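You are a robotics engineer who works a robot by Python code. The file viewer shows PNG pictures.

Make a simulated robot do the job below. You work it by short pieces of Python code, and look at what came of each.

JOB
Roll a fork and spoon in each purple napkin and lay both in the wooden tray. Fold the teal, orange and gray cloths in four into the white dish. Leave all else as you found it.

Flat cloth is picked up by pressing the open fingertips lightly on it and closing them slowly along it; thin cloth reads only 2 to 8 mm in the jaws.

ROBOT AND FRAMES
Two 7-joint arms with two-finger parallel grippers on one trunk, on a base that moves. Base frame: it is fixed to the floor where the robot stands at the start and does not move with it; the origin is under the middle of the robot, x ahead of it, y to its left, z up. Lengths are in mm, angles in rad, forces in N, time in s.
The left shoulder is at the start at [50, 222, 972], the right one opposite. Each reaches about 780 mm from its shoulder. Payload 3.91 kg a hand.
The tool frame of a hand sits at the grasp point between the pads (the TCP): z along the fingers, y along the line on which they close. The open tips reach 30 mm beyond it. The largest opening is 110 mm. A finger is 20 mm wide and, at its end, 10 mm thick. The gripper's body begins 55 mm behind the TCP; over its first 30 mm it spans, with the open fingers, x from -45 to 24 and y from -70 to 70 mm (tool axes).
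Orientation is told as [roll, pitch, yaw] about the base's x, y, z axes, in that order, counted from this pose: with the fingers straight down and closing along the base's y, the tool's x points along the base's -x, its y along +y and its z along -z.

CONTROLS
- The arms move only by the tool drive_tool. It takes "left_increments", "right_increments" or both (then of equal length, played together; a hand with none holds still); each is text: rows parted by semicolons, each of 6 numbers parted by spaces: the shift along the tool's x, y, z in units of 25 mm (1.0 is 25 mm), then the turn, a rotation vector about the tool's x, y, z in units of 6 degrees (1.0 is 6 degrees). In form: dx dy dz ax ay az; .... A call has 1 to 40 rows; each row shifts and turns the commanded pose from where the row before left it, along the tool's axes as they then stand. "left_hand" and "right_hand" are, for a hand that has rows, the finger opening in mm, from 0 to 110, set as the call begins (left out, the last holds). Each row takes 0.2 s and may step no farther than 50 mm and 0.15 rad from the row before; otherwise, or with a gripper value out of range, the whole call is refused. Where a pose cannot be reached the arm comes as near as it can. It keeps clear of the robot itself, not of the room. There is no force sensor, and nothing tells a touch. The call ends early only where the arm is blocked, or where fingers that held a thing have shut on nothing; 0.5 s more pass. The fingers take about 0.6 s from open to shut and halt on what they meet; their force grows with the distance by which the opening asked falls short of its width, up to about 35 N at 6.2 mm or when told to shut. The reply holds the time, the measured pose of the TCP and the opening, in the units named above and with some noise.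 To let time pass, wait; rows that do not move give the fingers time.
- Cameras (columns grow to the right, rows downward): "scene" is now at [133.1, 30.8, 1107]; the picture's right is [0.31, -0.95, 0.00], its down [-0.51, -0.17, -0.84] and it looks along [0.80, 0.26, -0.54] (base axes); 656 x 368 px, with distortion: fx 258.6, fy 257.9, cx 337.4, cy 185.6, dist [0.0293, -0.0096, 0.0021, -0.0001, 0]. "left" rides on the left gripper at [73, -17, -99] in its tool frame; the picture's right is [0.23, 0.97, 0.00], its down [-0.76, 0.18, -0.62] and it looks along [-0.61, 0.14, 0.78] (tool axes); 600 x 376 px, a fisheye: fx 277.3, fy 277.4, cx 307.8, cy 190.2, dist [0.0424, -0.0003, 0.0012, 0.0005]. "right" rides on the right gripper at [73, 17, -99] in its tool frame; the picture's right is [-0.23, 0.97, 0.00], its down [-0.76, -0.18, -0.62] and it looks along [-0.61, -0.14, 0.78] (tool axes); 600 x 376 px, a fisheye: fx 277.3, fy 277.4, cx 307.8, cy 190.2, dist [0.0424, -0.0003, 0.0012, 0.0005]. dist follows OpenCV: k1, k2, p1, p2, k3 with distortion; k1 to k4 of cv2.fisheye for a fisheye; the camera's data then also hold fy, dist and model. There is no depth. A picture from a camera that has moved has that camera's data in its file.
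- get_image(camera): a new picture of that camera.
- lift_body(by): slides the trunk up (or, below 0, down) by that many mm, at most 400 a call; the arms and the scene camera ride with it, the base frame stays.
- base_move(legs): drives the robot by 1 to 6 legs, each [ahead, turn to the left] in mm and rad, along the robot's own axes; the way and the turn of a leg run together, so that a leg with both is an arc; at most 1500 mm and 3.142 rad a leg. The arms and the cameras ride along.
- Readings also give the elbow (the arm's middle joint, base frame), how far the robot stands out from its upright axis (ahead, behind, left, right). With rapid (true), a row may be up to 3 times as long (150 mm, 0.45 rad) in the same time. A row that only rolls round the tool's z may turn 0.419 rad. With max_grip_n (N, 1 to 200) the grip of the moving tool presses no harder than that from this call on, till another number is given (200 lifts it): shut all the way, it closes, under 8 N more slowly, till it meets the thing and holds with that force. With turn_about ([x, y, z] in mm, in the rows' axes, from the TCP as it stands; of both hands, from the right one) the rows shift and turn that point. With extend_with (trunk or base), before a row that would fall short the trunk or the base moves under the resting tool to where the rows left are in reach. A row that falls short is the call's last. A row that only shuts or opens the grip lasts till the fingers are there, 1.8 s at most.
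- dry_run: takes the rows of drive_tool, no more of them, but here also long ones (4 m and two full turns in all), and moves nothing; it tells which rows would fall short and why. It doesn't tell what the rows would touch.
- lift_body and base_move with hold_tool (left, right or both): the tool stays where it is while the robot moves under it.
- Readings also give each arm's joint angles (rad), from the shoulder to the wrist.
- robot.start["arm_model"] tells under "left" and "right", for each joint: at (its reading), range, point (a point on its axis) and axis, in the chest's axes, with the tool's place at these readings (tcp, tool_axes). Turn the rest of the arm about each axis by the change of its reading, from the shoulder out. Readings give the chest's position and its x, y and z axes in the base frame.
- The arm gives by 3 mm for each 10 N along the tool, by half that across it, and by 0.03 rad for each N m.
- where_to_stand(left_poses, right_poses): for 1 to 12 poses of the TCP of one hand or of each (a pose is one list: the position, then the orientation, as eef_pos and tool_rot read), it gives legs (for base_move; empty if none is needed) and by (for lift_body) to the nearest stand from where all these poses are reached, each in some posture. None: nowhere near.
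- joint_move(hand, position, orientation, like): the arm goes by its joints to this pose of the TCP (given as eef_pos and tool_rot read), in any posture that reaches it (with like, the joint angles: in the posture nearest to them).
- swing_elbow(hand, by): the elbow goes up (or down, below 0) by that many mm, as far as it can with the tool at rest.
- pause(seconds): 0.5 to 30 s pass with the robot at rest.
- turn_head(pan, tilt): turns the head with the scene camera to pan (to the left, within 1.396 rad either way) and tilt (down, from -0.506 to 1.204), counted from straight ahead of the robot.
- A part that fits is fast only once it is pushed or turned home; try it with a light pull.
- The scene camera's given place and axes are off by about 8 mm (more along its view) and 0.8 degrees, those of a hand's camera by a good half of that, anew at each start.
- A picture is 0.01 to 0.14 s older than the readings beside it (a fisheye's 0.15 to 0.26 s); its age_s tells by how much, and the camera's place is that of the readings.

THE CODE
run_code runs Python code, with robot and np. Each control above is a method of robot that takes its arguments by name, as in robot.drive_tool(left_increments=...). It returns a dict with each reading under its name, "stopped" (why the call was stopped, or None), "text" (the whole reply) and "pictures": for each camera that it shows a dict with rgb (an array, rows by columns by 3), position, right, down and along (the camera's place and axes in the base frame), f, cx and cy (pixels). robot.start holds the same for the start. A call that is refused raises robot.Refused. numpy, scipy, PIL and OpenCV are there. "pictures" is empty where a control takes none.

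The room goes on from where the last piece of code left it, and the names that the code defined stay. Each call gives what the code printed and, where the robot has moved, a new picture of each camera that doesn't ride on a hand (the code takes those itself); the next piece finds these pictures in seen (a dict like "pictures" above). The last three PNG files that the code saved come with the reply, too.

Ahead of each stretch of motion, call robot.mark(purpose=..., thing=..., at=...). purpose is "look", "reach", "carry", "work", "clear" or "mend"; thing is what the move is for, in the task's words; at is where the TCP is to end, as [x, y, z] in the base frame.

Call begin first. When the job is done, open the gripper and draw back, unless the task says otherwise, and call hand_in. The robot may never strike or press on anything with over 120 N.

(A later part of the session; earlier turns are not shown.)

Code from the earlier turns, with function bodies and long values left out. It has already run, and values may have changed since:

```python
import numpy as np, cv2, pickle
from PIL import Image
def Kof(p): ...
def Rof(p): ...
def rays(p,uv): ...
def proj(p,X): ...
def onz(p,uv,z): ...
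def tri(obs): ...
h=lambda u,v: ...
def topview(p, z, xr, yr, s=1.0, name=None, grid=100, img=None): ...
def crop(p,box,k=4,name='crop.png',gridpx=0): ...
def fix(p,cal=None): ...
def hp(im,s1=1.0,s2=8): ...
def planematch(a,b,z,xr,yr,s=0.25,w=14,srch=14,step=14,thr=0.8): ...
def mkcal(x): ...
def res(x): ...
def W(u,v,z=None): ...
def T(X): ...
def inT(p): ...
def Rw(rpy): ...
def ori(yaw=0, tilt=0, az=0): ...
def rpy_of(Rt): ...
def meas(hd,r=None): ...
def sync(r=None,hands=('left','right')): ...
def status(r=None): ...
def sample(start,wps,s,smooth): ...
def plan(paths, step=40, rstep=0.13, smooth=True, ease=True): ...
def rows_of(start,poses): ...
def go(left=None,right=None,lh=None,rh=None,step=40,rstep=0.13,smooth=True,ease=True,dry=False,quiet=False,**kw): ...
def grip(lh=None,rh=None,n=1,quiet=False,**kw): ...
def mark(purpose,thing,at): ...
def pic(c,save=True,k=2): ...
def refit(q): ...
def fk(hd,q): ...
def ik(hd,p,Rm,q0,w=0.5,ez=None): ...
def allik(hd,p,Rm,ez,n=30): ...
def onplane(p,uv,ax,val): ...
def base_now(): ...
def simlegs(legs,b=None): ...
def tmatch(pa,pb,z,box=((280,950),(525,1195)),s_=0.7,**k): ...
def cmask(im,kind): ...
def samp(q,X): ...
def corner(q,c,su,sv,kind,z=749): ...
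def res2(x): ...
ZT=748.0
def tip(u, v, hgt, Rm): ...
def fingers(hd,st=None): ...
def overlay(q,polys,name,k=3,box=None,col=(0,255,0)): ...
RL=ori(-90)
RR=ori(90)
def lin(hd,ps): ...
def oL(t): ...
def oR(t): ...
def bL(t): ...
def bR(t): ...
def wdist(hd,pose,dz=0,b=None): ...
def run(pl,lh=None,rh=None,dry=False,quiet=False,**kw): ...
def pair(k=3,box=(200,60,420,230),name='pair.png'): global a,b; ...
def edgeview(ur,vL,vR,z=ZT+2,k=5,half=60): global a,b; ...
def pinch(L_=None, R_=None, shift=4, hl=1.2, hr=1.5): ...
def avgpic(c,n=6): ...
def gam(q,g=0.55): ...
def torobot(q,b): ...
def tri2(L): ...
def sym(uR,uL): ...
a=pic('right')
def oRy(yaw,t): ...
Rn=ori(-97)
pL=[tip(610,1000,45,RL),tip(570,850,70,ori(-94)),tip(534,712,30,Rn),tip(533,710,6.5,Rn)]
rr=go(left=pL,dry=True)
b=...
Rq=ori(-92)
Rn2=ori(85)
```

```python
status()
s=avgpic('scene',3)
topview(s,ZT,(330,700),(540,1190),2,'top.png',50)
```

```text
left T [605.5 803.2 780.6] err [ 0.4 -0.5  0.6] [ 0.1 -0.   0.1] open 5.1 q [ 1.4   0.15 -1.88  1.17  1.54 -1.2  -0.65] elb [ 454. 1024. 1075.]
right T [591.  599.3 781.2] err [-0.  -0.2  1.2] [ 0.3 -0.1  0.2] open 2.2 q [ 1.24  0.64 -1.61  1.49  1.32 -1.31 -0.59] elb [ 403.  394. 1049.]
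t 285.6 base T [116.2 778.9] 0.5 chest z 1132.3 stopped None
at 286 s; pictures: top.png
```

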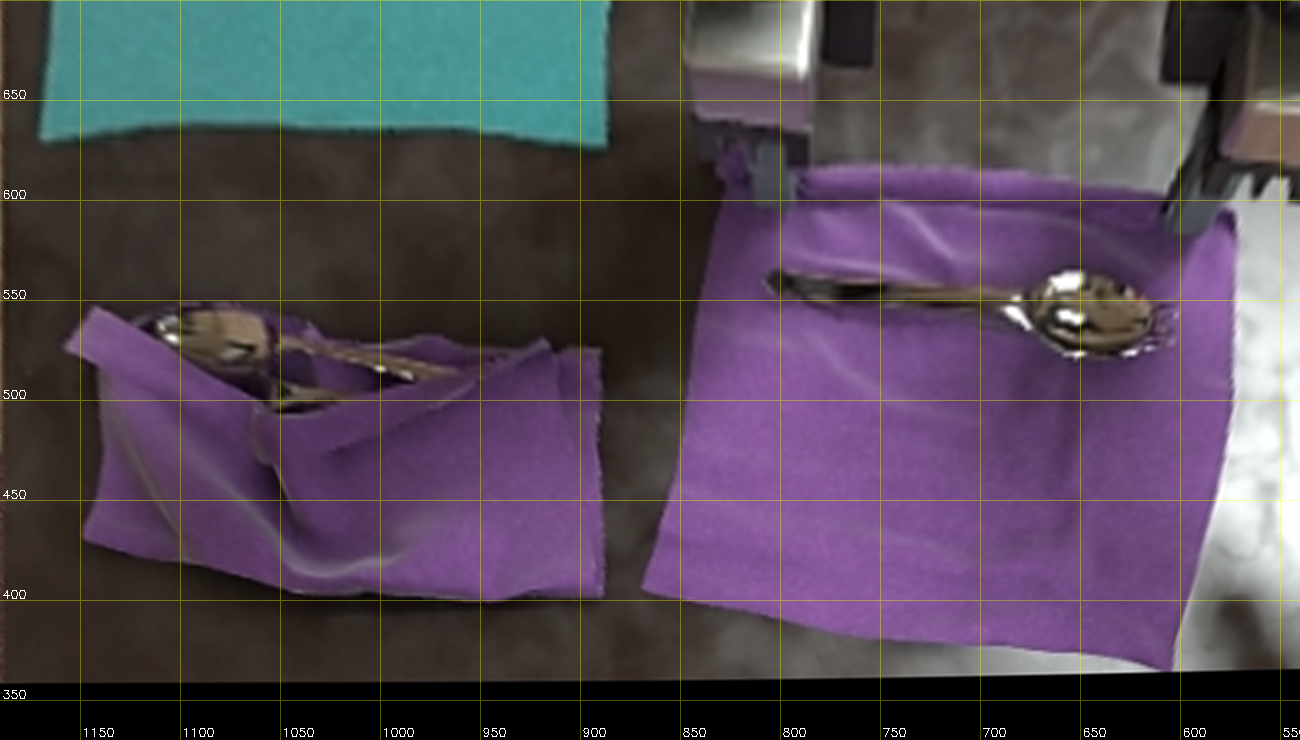

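```python
nL=lambda t: ori(-97,abs(t),-7 if t>=0 else 173)
nR=lambda t: ori(85,abs(t),-5 if t>=0 else 175)
Lp=[tip(599,803.5,20,nL(8)),tip(572,804.5,42,nL(18)),tip(536,805.5,40,nL(28)),tip(508,806,18,nL(35))]
Rp=[tip(585,599.5,22,nR(8)),tip(561,600,46,nR(18)),tip(529,601,46,nR(28)),tip(503,602,30,nR(35))]
r=go(left=Lp,right=Rp,step=16,dry=True); print('every row' in r['text'])
mark('work','purple napkin: fold the flap over fork and spoon',Lp[-1][0])
go(left=Lp,right=Rp,step=16,max_grip_n=15)
s=avgpic('scene',2)
topview(s,ZT+10,(340,660),(540,900),3,'top.png',50)
pair(2,(100,0,500,300))
```

```text
rows 10 every row is in reach
True
left T [491.6 808.2 791.2] err [0.7 0.1 0.6] [-0.1 -0.1  0.2] open 2.6 q [ 1.42  0.3  -2.13  2.05  0.51 -1.32  0.42] elb [ 447. 1071. 1078.]
right T [485.9 603.2 803.5] err [ 0.  -0.3  0.9] [0.1 0.2 0.2] open 2.2 q [ 1.1   0.89 -1.8   2.28  0.32 -1.4   0.15] elb [ 344.  335. 1036.]
t 288.0 base T [116.2 778.9] 0.5 chest z 1131.8 stopped None
at 288 s; pictures: scene, top.png, pair.png
```

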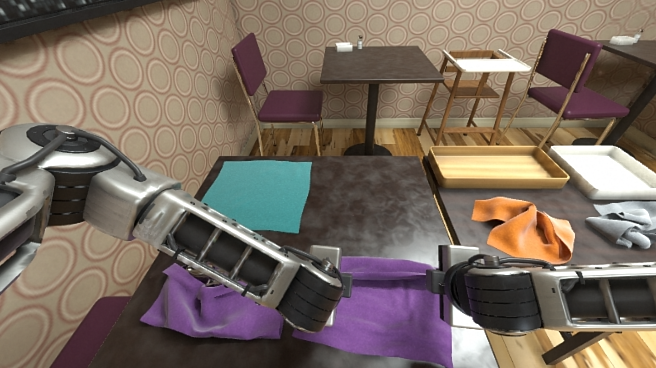

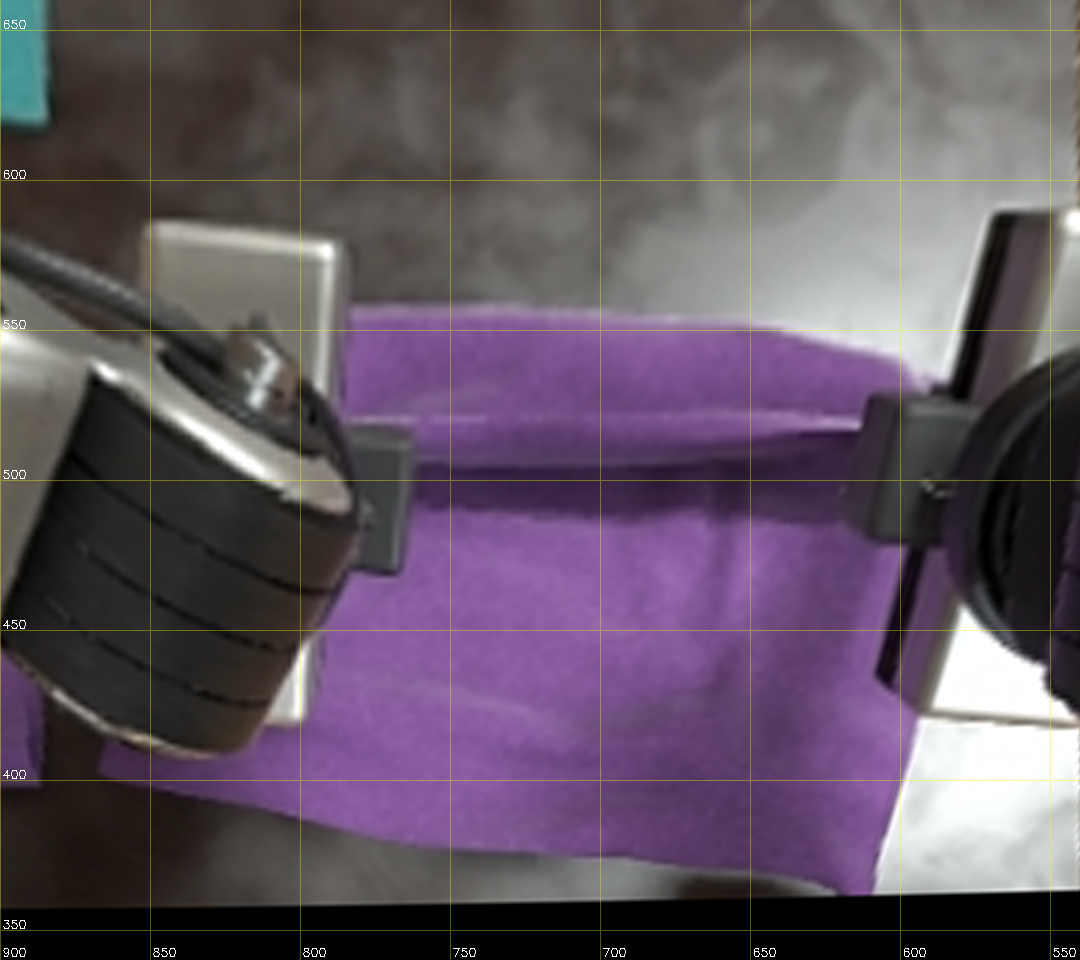

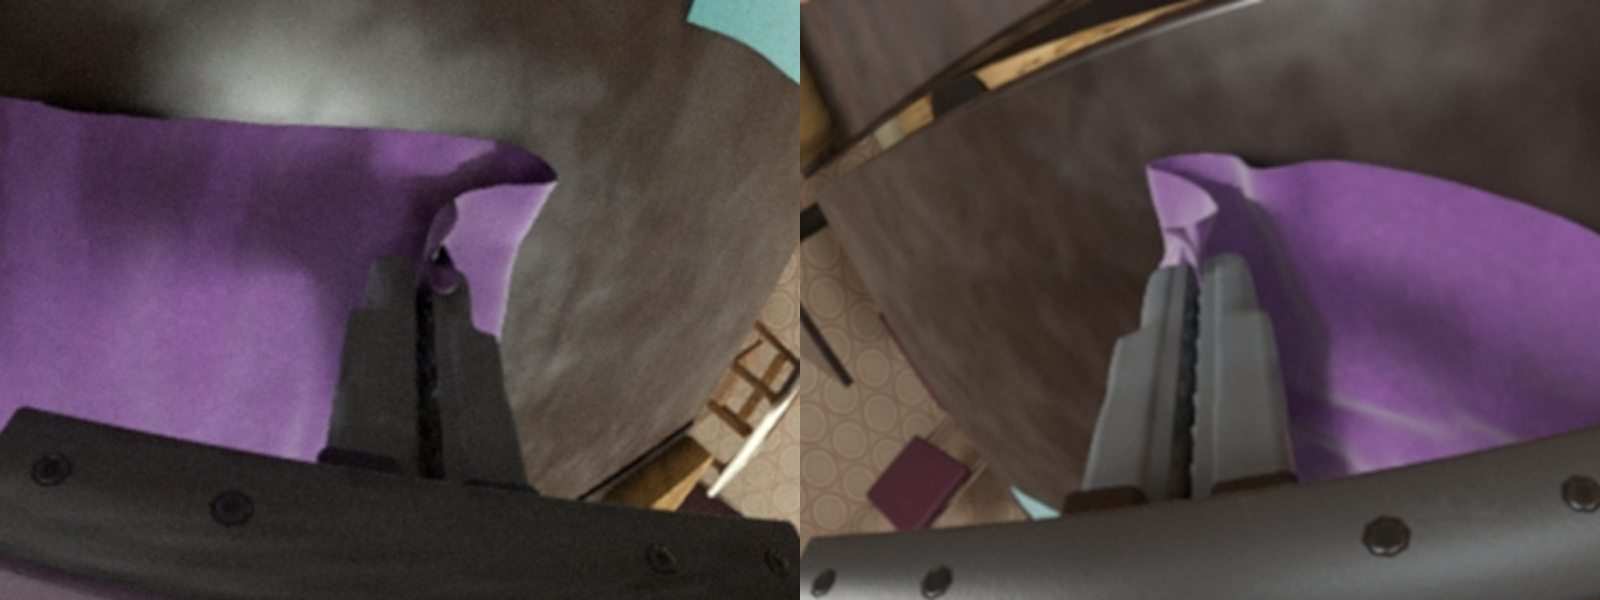

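```python
mark('clear','purple napkin',tip(495,807,36,nL(35))[0])
run({'left':[tip(507,806,19,nL(35)),tip(506,806,21,nL(35)),tip(505,806,22,nL(35))],'right':[tip(502,602,30,nR(35)),tip(501,602,31,nR(35)),tip(500,602,31,nR(35))]},lh=26,rh=26,quiet=True)
mark('reach','purple napkin: near edge',tip(414,836,22,Rn)[0])
go(left=[tip(484,809,52,nL(30)),tip(430,830,52,nL(8)),tip(414,836,22,nL(0))],right=[tip(479,604,60,nR(30)),tip(405,625,56,nR(8)),tip(385,630,22,nR(0))],step=[22,35,20])
s=avgpic('scene',2)
topview(s,ZT+5,(340,660),(540,900),3,'top.png',50)
pair(2,(100,0,500,300))
```

```text
left T [414.4 836.5 799.7] err [ 0.4  0.5 -0.3] [-0.1  0.  -0. ] open 25.6 q [ 1.48  0.41 -2.01  2.08  1.25 -1.2   0.04] elb [ 440. 1103. 1099.]
right T [384.8 629.7 800.8] err [-0.2 -0.3  0.8] [0.1 0.2 0. ] open 26.2 q [ 1.13  0.84 -1.7   2.31  1.04 -1.44  0.05] elb [ 358.  345. 1038.]
t 291.0 base T [116.2 778.9] 0.5 chest z 1131.7 stopped None
at 291 s; pictures: scene, top.png, pair.png
```

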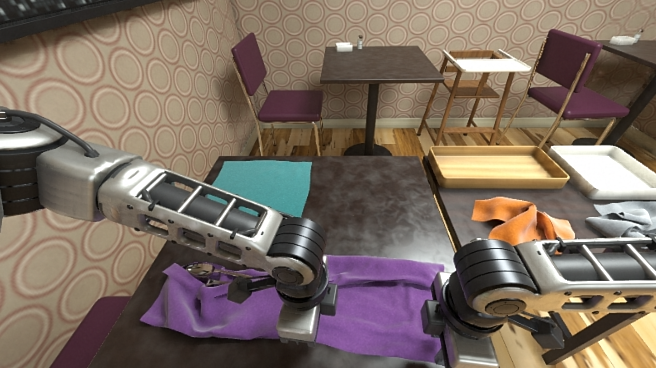

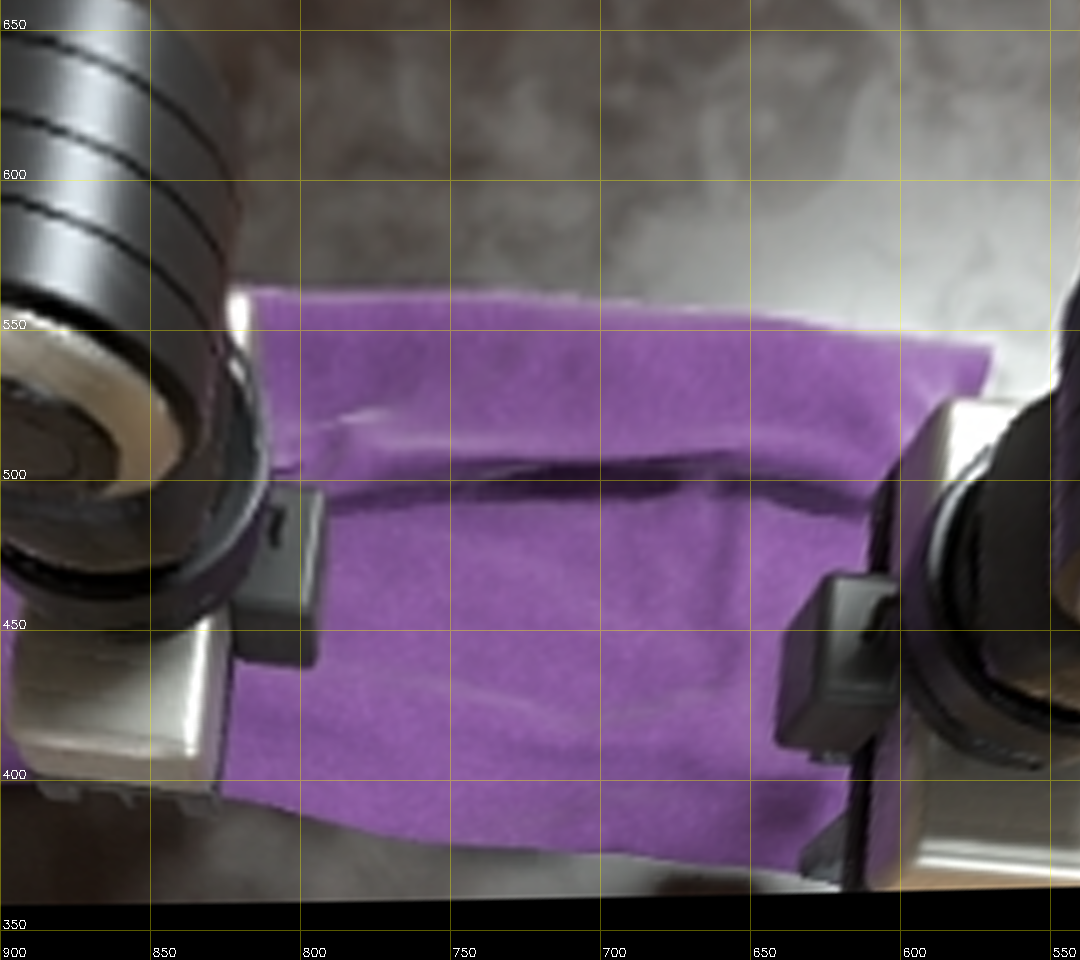

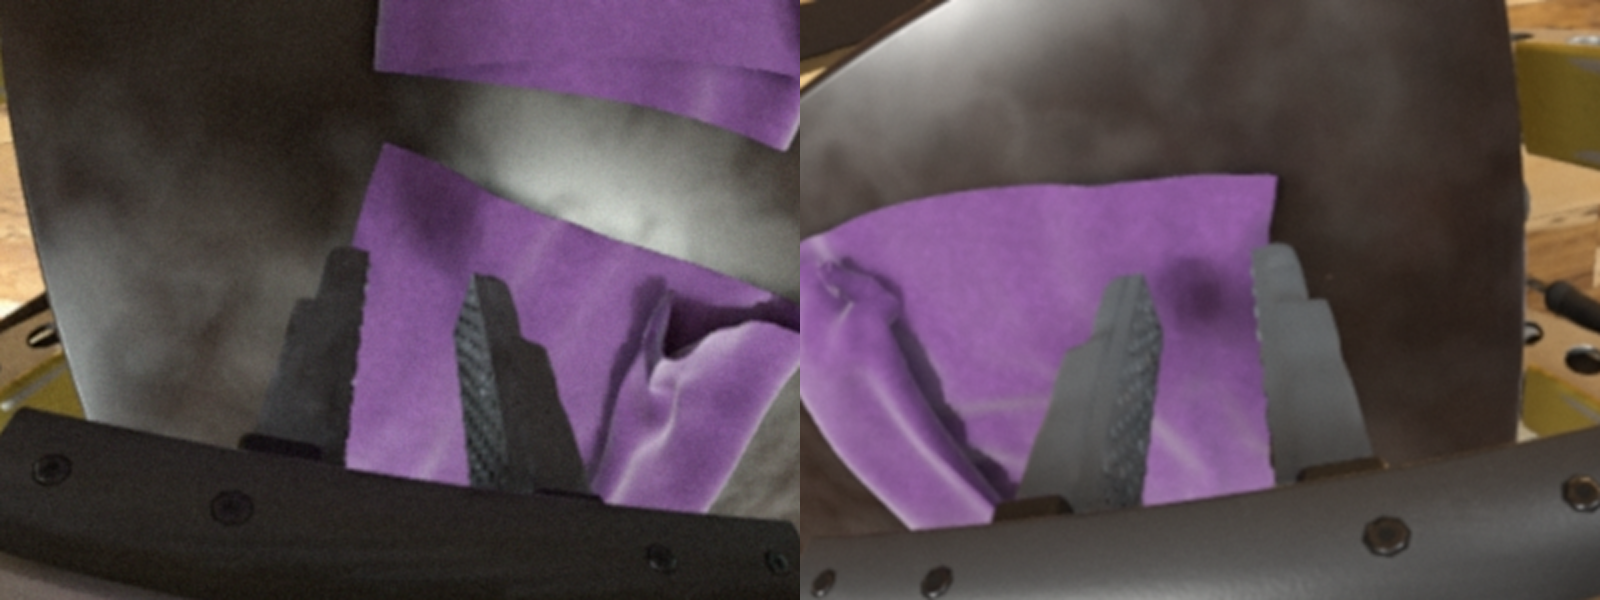

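```python
i1=topview(b,ZT+1,(350,600),(790,890),3,None,20); i2=topview(a,ZT+1,(350,600),(560,680),3,None,20)
Image.fromarray(np.hstack([i1,i2])).save('e.png')
```

```text
at 291 s; pictures: e.png
```

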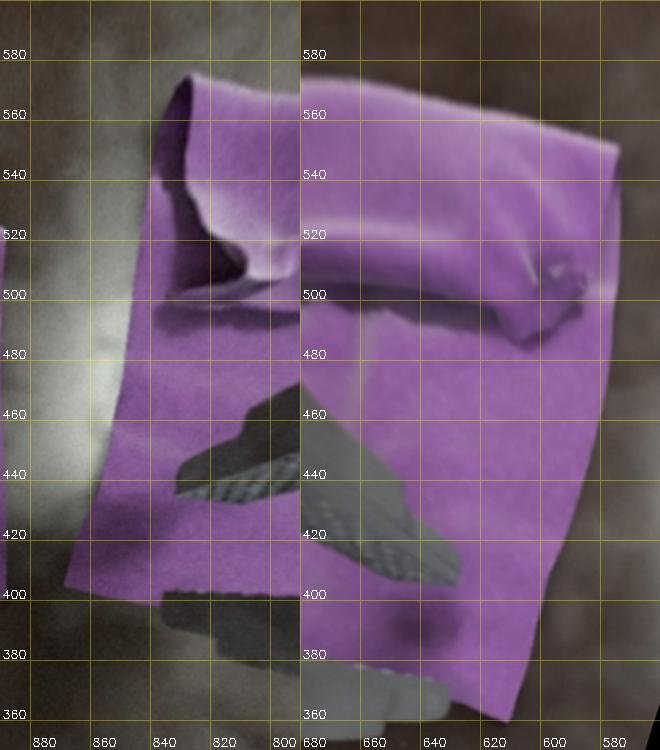

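```python
mark('reach','purple napkin: near edge',tip(416,838,1.2,Rn)[0])
pinch(L_=(416,838,Rn,(1,-0.12)),R_=(384,632,Rn2,(1,-0.12)))
pair(2,(100,0,500,300))
```

```text
left err [0.5 0.6 1.7]
right err [-0.6  0.1  1.7]
left T [419.8 837.3 780.9] err [-0.2 -0.2  1.7] [-0.2  0.2 -0.1] open 1.9 q [ 1.44  0.41 -2.03  2.02  1.23 -1.18  0.01] elb [ 438. 1102. 1087.]
right T [386.9 631.7 781.2] err [-1.1  0.2  1.7] [ 0.2  0.2 -0.1] open 2.1 q [ 1.09  0.83 -1.72  2.26  0.99 -1.4   0.04] elb [ 357.  350. 1029.]
t 294.4 base T [116.2 778.9] 0.5 chest z 1131.7 stopped None
at 294 s; pictures: scene, pair.png
```

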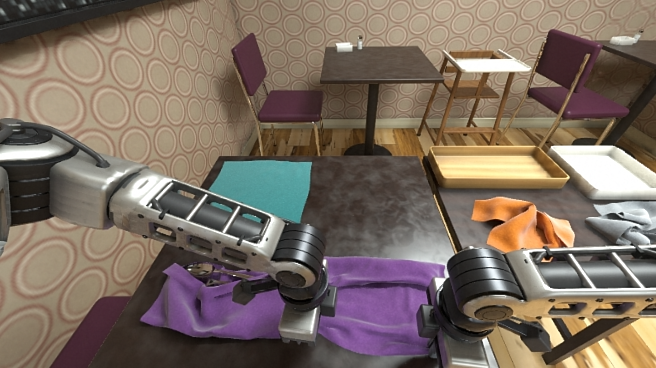

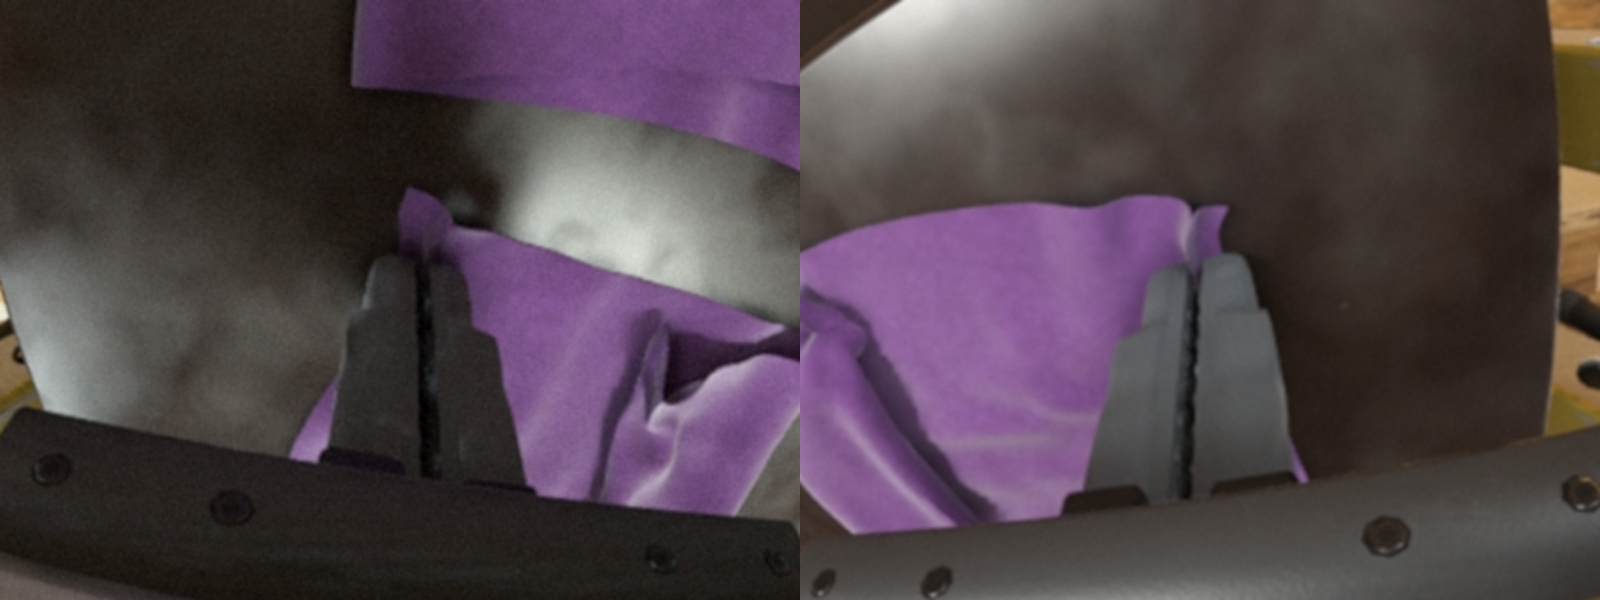

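```python
Lp=[tip(430,836,32,nL(0)),tip(462,832,72,nL(-5)),tip(515,825,90,nL(-12)),tip(572,818,68,nL(-20))]
Rp=[tip(398,630.5,36,nR(0)),tip(437,626,84,nR(-5)),tip(498,618.5,106,nR(-12)),tip(562,611,78,nR(-20))]
r=go(left=Lp,right=Rp,step=22,dry=True); print('every row' in r['text'])
mark('work','purple napkin: wrap it round fork and spoon',Lp[-1][0])
go(left=Lp,right=Rp,step=22,max_grip_n=15)
s=avgpic('scene',2)
topview(s,ZT+10,(340,660),(540,900),3,'top.png',50)
pair(2,(100,0,500,300))
```

```text
rows 13 every row is in reach
True
left T [582.3 817.1 844.2] err [0.1 0.4 0. ] [-0.  -0.2 -0.2] open 1.9 q [ 1.46  0.12 -1.79  1.02  1.84 -1.57 -0.82] elb [ 458. 1016. 1095.]
right T [572.2 609.5 854.5] err [ 0.  -0.6  0.3] [ 0.1  0.1 -0.1] open 1.9 q [ 1.32  0.56 -1.5   1.34  1.65 -1.69 -0.7 ] elb [ 421.  414. 1068.]
t 297.6 base T [116.2 778.9] 0.5 chest z 1130.9 stopped None
at 298 s; pictures: scene, top.png, pair.png
```

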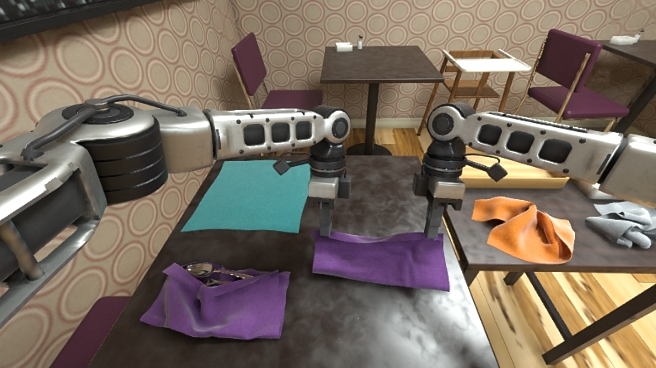

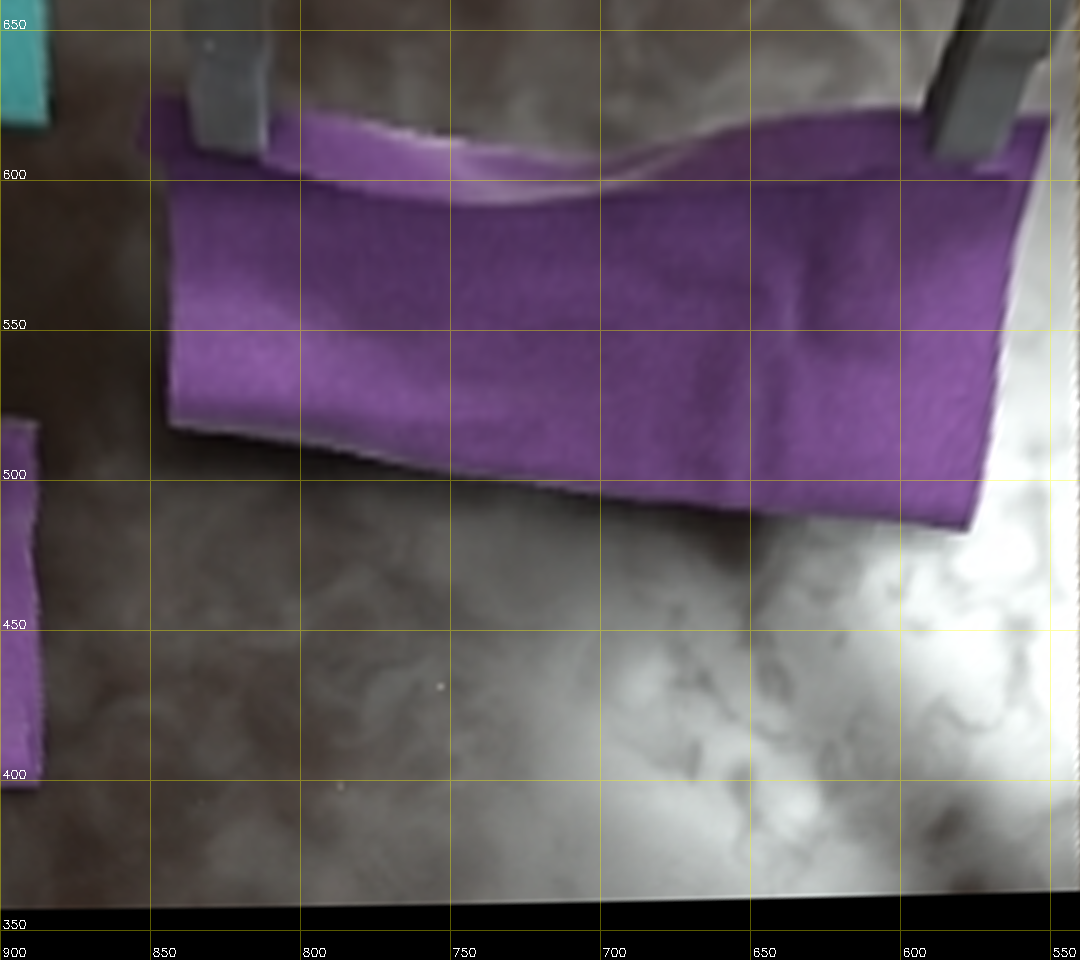

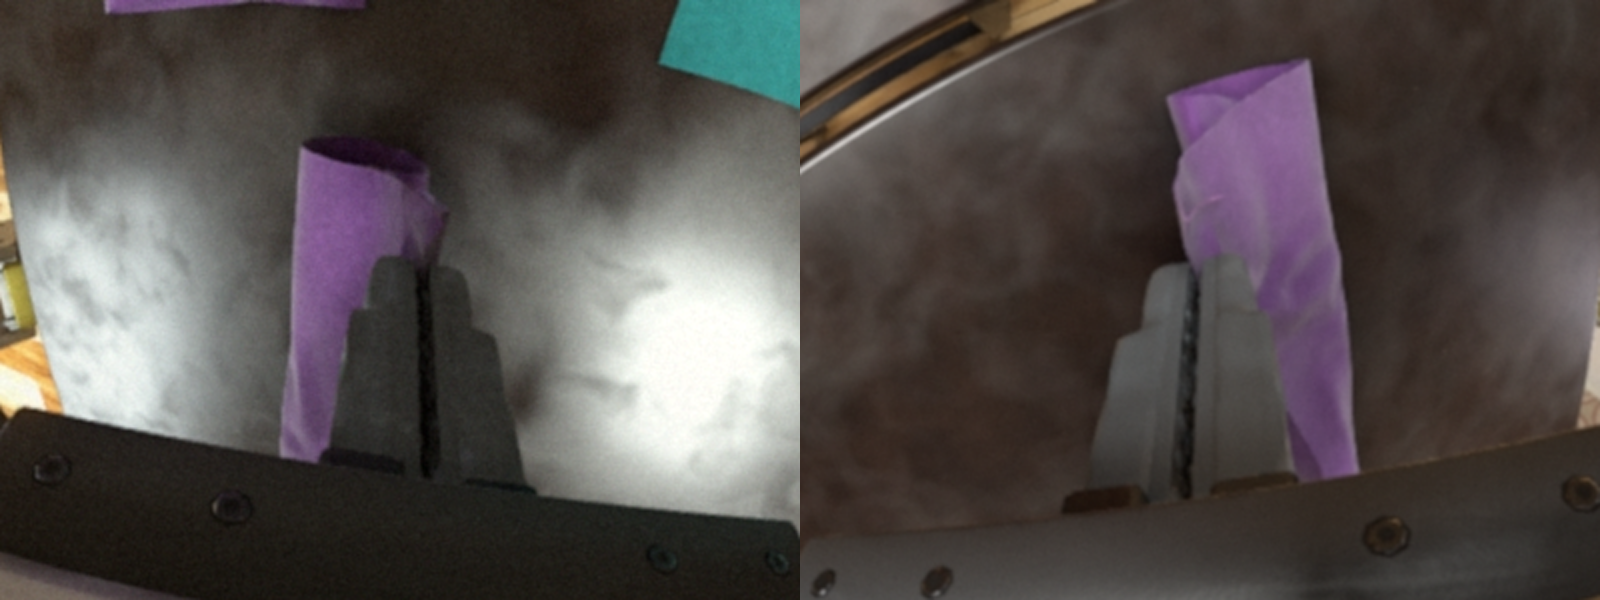

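```python
Lp=[tip(590,815.5,38,nL(-24)),tip(595,814,10,nL(-27))]
Rp=[tip(587,608.5,44,nR(-24)),tip(596,607.5,10,nR(-27))]
r=go(left=Lp,right=Rp,step=16,dry=True); print('every row' in r['text'])
mark('work','purple napkin: wrap it round fork and spoon',Lp[-1][0])
go(left=Lp,right=Rp,step=16,quiet=True)
s=avgpic('scene',2)
topview(s,ZT+10,(440,660),(540,900),3,'top.png',50)
pair(2,(100,0,500,300))
```

```text
rows 7 left hand would fall short: row 6, 7 (row 6: the arm is stretched; short by 4.0 mm and 0.0 rad; the last pose is in reach with the trunk moved by -50.0 mm; with extend_with the robot looks for a place from which the rows are in reach)
False
TEXT ['left hand out of reach, approached as far as the arm can: row 6 (row 6: the arm is stretched; short by 4.0 mm and 0.0 rad)']
left err [-1.   1.  10.3]
right err [-1.4 -0.6  7.1]
at 300 s; pictures: scene, top.png, pair.png
```

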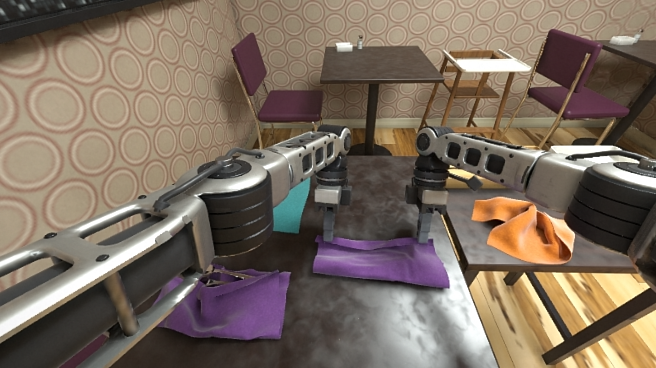

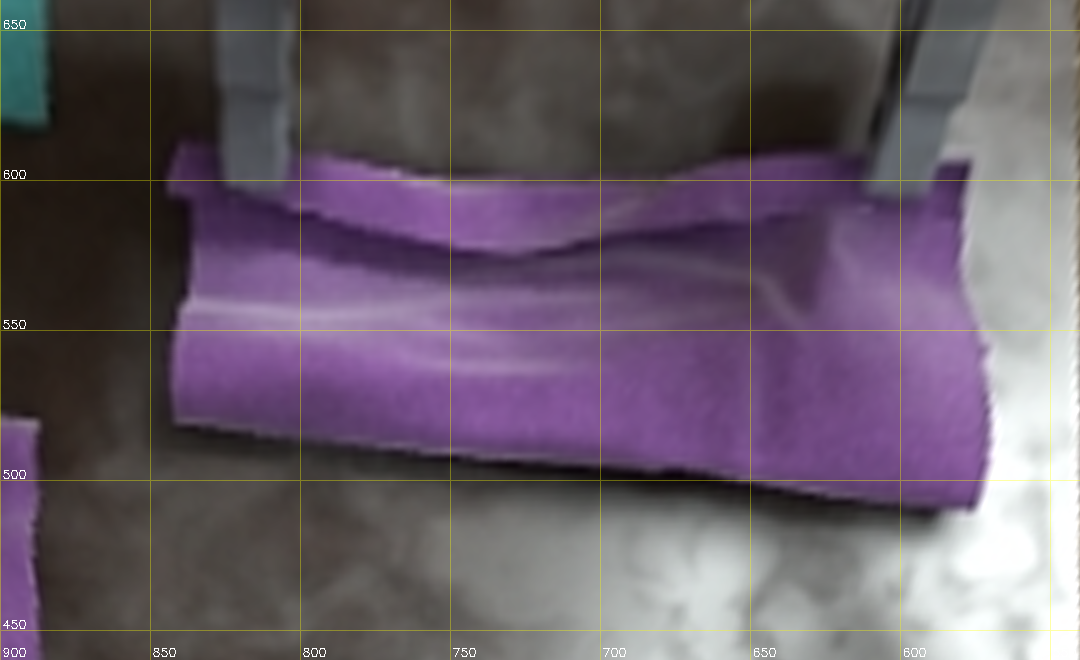

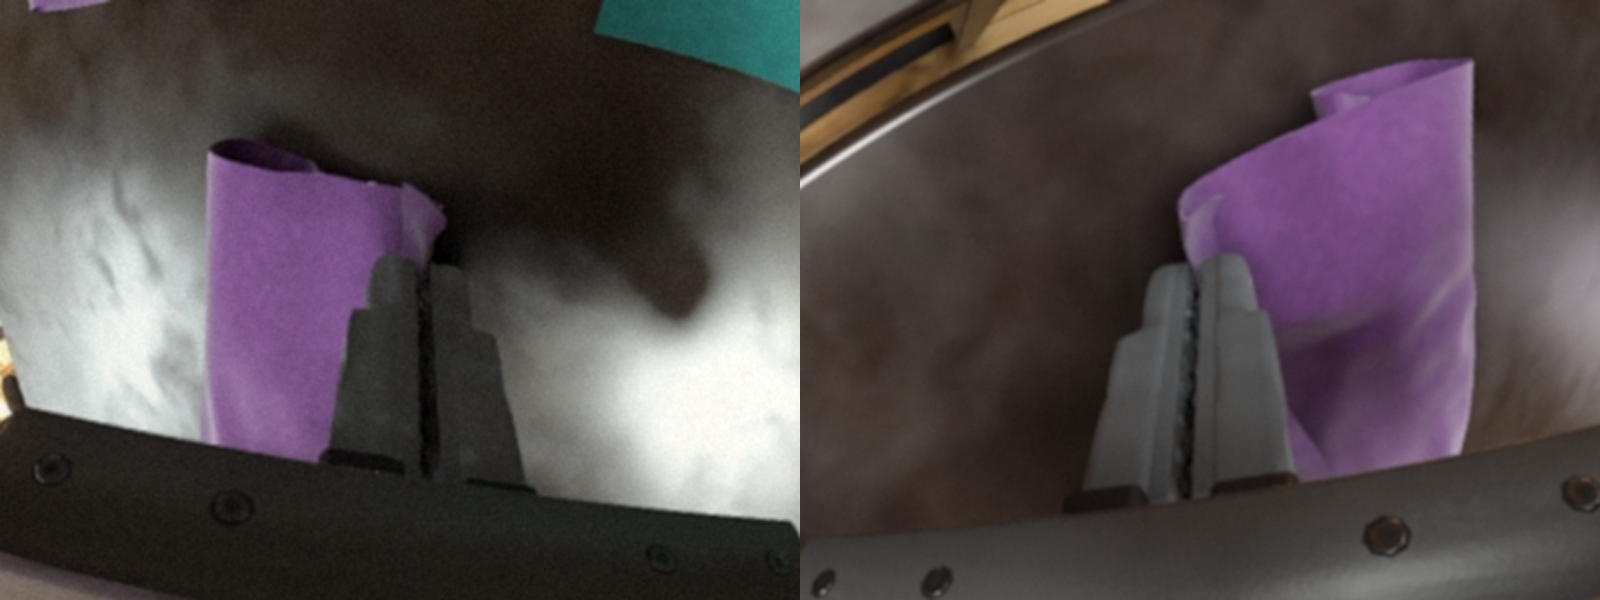

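```python
status()
for dz in (0,-40,-80,-120):
    print(dz,[round(wdist(h,p,dz)) for h,p in (('left',tip(595,814,10,nL(-27))),('left',tip(540,826,1,nL(0))),('right',tip(520,586,1,nR(0))),('left',tip(690,826,2,nL(0))),('left',tip(690,826,2,nL(15))),('right',tip(680,586,2,nR(0))),('right',tip(680,586,2,nR(15))),('left',tip(720,826,2,nL(20))),('right',tip(720,586,2,nR(20))))])
```

```text
left T [607.6 813.3 795. ] err [-1.   1.  10.3] [ 0.  -1.1  0.1] open 1.9 q [ 1.27 -0.26 -1.64  0.16  1.65 -1.72 -1.26] elb [ 432.  903. 1047.]
right T [608.2 605.7 791.8] err [-1.4 -0.6  7.1] [ 0.1 -0.3 -0.3] open 1.9 q [ 1.24  0.31 -1.52  0.78  1.64 -1.7  -1.  ] elb [ 440.  483. 1039.]
t 300.0 base T [116.2 778.9] 0.5 chest z 1132.0 stopped None
0 [593, 445, 389, 577, 526, 538, 487, 538, 509]
-40 [583, 432, 374, 567, 515, 527, 475, 526, 497]
-80 [574, 423, 363, 560, 506, 519, 465, 518, 488]
-120 [569, 417, 356, 556, 501, 515, 459, 512, 482]
at 300 s; pictures: none, as the robot has not moved
```

```python
def gox(left=None,right=None,**kw):
    k2={k:v for k,v in kw.items() if k in('step','rstep','smooth','ease')}
    import io,contextlib
    f=io.StringIO()
    with contextlib.redirect_stdout(f): r=go(left=left,right=right,dry=True,**k2)
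    if 'every row' not in r['text']:
        print(f.getvalue()); raise RuntimeError('dry run failed')
    return go(left=left,right=right,**kw)
sync()
mark('clear','purple napkin',tip(590,816,50,nL(-12))[0])
run({'left':[tip(594,815,20,nL(-24)),tip(594,815,20,nL(-21)),tip(594,815,22,nL(-18))],'right':[tip(595,607,18,nR(-24)),tip(595,607,18,nR(-21)),tip(595,607,20,nR(-18))]},lh=26,rh=26,quiet=True)
gox(left=[tip(597,817,52,nL(-12))],right=[tip(598,603,52,nR(-12))],step=22,quiet=True)
mark('reach','napkin roll 1: both ends',tip(545,826,48,nL(0))[0])
gox(left=[tip(570,822,60,nL(-5)),tip(545,826,48,nL(0))],right=[tip(560,593,62,nR(-5)),tip(520,586,48,nR(0))],step=25,lh=70,rh=78)
s=avgpic('scene',2)
topview(s,ZT+10,(440,660),(540,900),3,'top.png',50)
pair(2,(100,0,500,300))
i1=topview(b,ZT+5,(460,640),(760,880),4,None,20); i2=topview(a,ZT+5,(460,640),(540,660),4,None,20)
Image.fromarray(np.hstack([i1,i2])).save('e.png')
```

```text
left T [544.4 826.4 825.4] err [-0.6  0.4 -0.6] [-0.1  0.2 -0. ] open 69.6 q [ 1.37  0.37 -1.69  1.61  1.38 -1.39 -0.44] elb [ 440. 1090. 1072.]
right T [519.8 585.8 825.6] err [-0.2 -0.2 -0.4] [ 0.4 -0.   0.4] open 78.1 q [ 1.25  0.85 -1.56  1.9   1.3  -1.41 -0.42] elb [ 367.  344. 1065.]
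t 303.7 base T [116.2 778.9] 0.5 chest z 1131.5 stopped None
at 304 s; pictures: scene, top.png, pair.png, e.png
```

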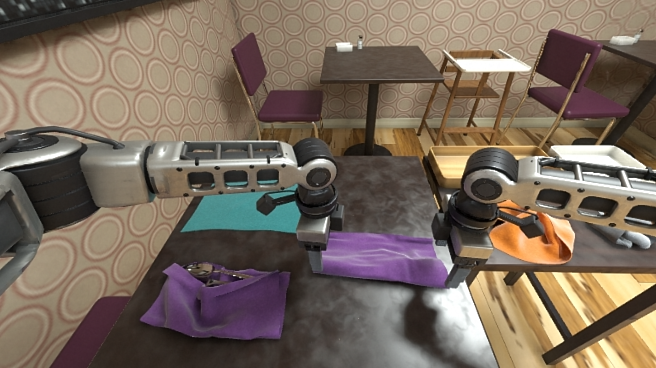

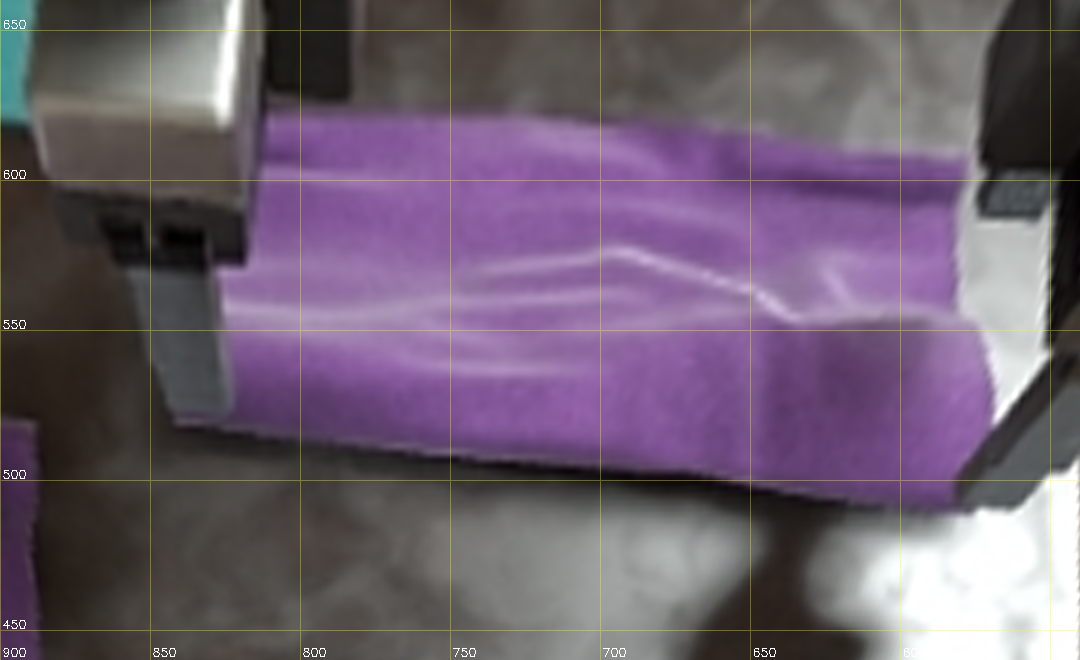

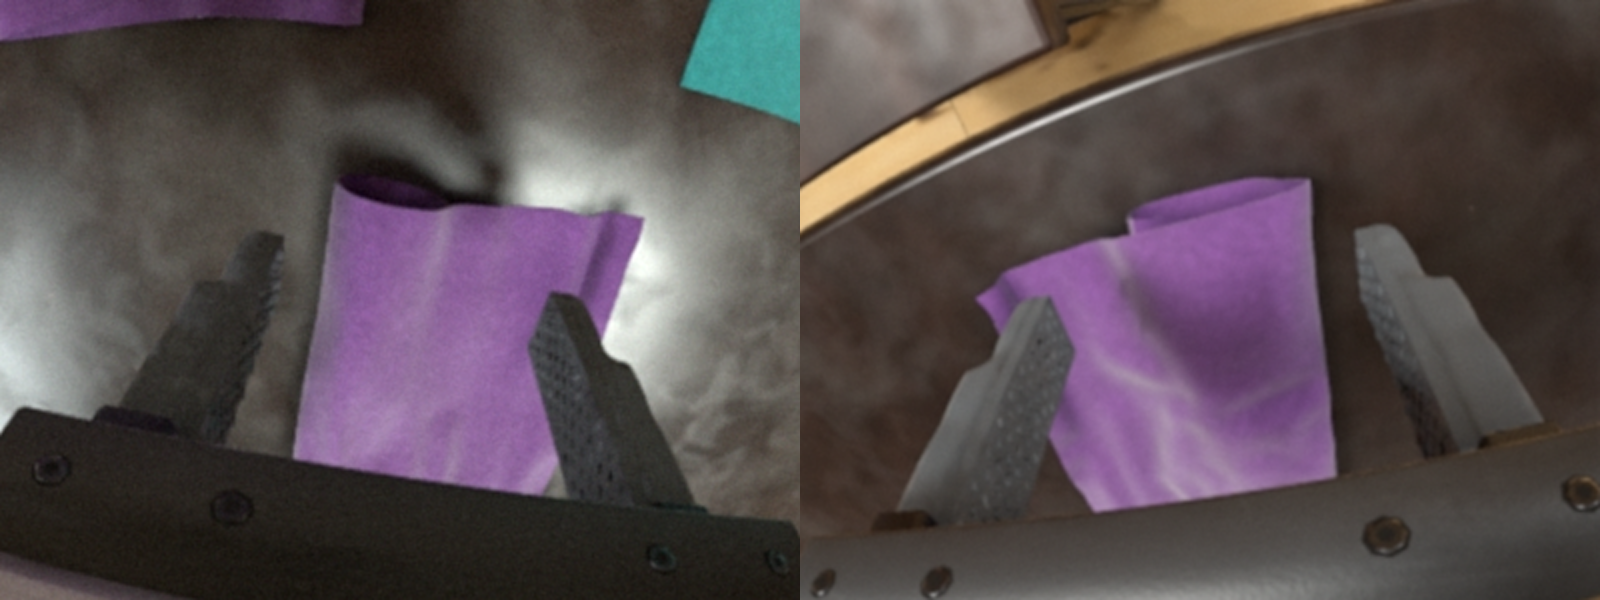

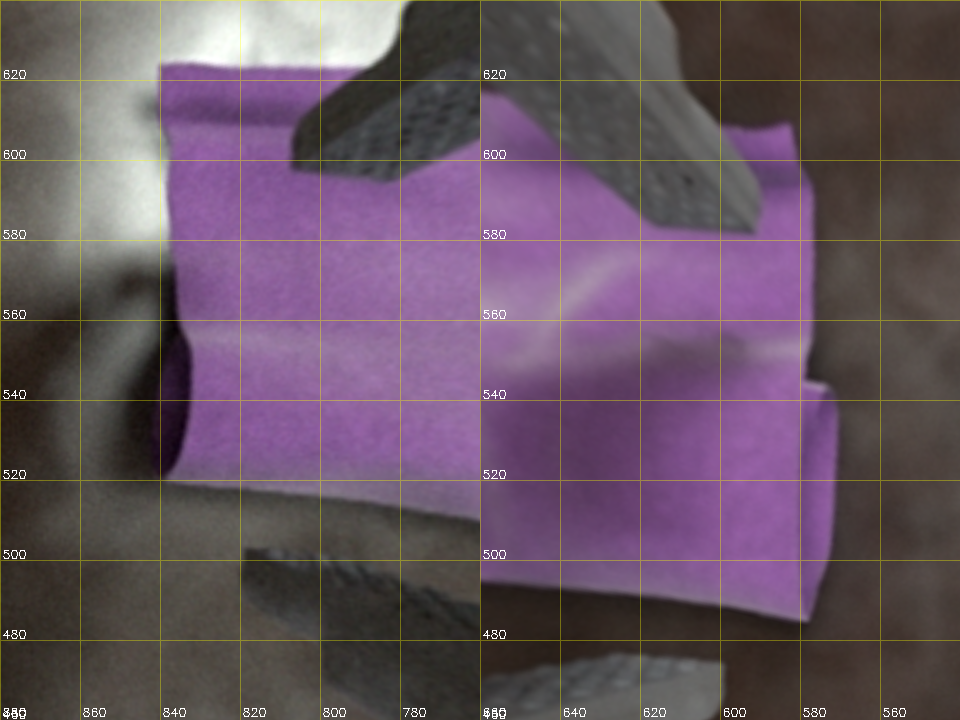

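```python
mark('reach','napkin roll 1: both ends',tip(538,826,1.5,nL(0))[0])
gox(left=[tip(538,826,10,nL(0)),tip(538,826,1.6,nL(0))],right=[tip(517,588,10,nR(0)),tip(517,588,1.6,nR(0))],step=[20,7],quiet=True)
run({'left':[tip(538+2*f,826-1.5*f,1.6,nL(0)) for f in(.1,.4,.7,1,1,1,1)],'right':[tip(517+4*f,588+1.5*f,1.6,nR(0)) for f in(.1,.4,.7,1,1,1,1)]},lh=0,rh=0,max_grip_n=7)
s=avgpic('scene',2)
topview(s,ZT+10,(440,660),(540,900),3,'top.png',50)
pair(2,(100,0,500,300))
```

```text
right err [ 0.6 -0.6  1.5]
left T [539.8 824.2 780.7] err [-0.2 -0.3  1.1] [-0.2  0.2 -0.3] open 7.7 q [ 1.28  0.35 -1.72  1.55  1.3  -1.32 -0.45] elb [ 435. 1082. 1047.]
right T [521.2 589.9 781.1] err [0.2 0.4 1.5] [ 0.3 -0.1  0.3] open 3.8 q [ 1.16  0.8  -1.59  1.82  1.21 -1.34 -0.43] elb [ 369.  355. 1044.]
t 311.3 base T [116.2 778.9] 0.5 chest z 1131.5 stopped None
at 311 s; pictures: scene, top.png, pair.png
```

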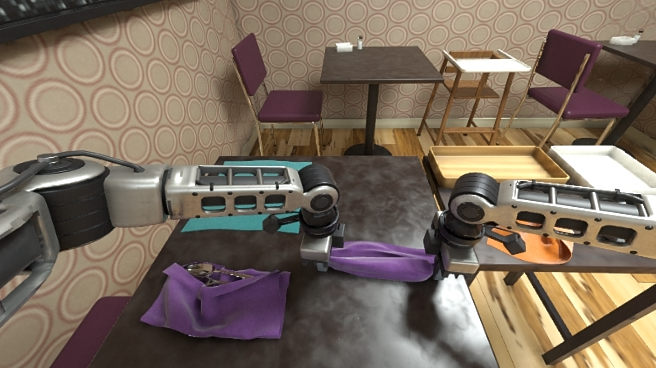

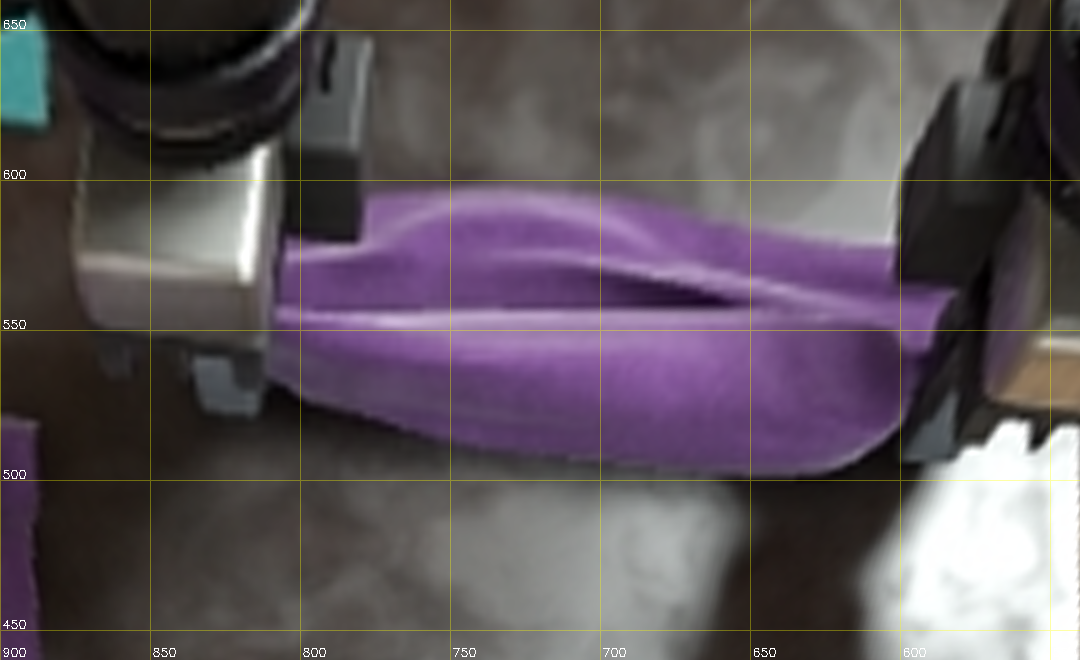

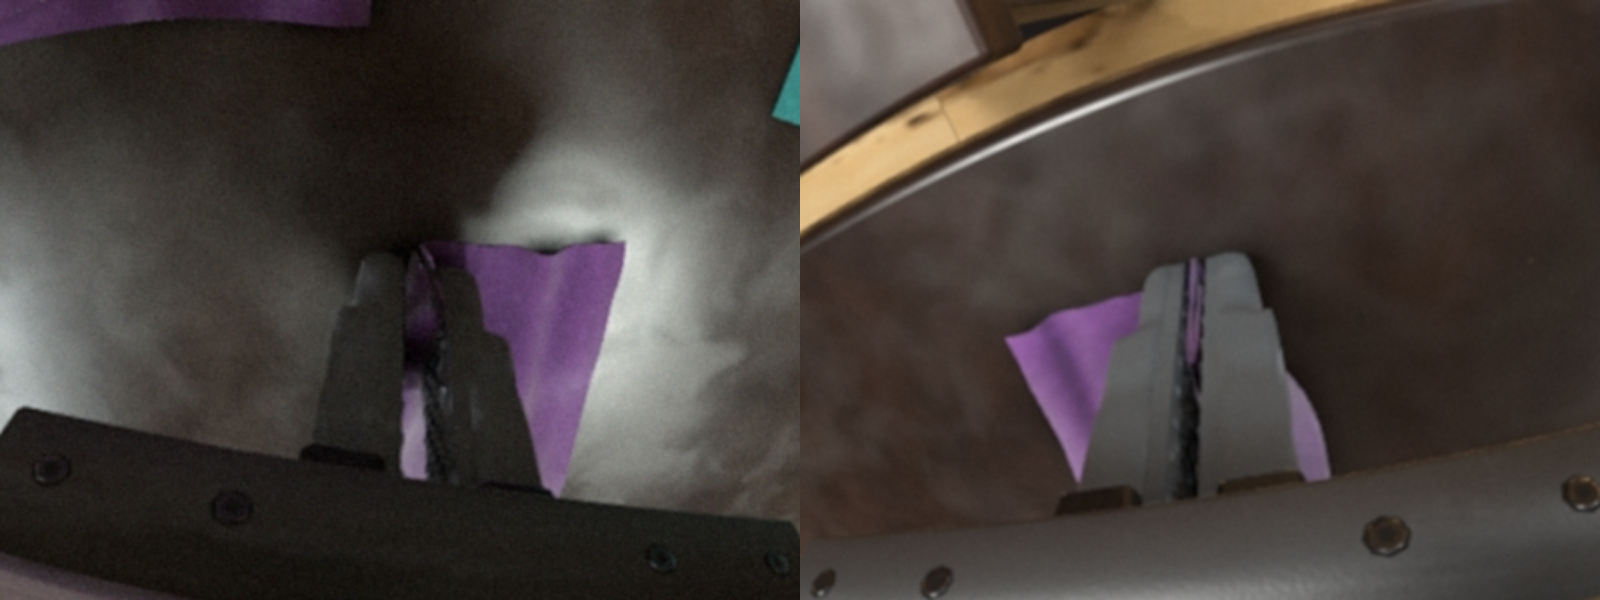

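```python
mark('carry','napkin roll 1',tip(675,824,3,nL(0))[0])
grip(lh=0,rh=0,n=1,max_grip_n=20,quiet=True)
gox(left=[tip(546,824.5,30,nL(0)),tip(590,824.5,68,nL(-8))],right=[tip(529,589.5,30,nR(0)),tip(582,589.2,68,nR(-8))],step=[14,22])
s=avgpic('scene',2)
crop(s,(290,190,470,300),6,'c.png')
pair(2,(100,0,500,376))
```

```text
right err [0.2 0.2 1.5]
left T [594.2 823.7 845.5] err [ 0.1 -0.2 -0.2] [-0.1  0.  -0.3] open 3.8 q [ 1.39  0.24 -1.62  1.23  1.54 -1.51 -0.7 ] elb [ 451. 1050. 1079.]
right T [586.9 589.  846. ] err [0.7 0.1 0.3] [ 0.1 -0.2  0.2] open 3.5 q [ 1.32  0.66 -1.52  1.48  1.49 -1.54 -0.66] elb [ 405.  388. 1072.]
t 314.1 base T [116.2 778.9] 0.5 chest z 1132.6 stopped None
at 314 s; pictures: scene, c.png, pair.png
```

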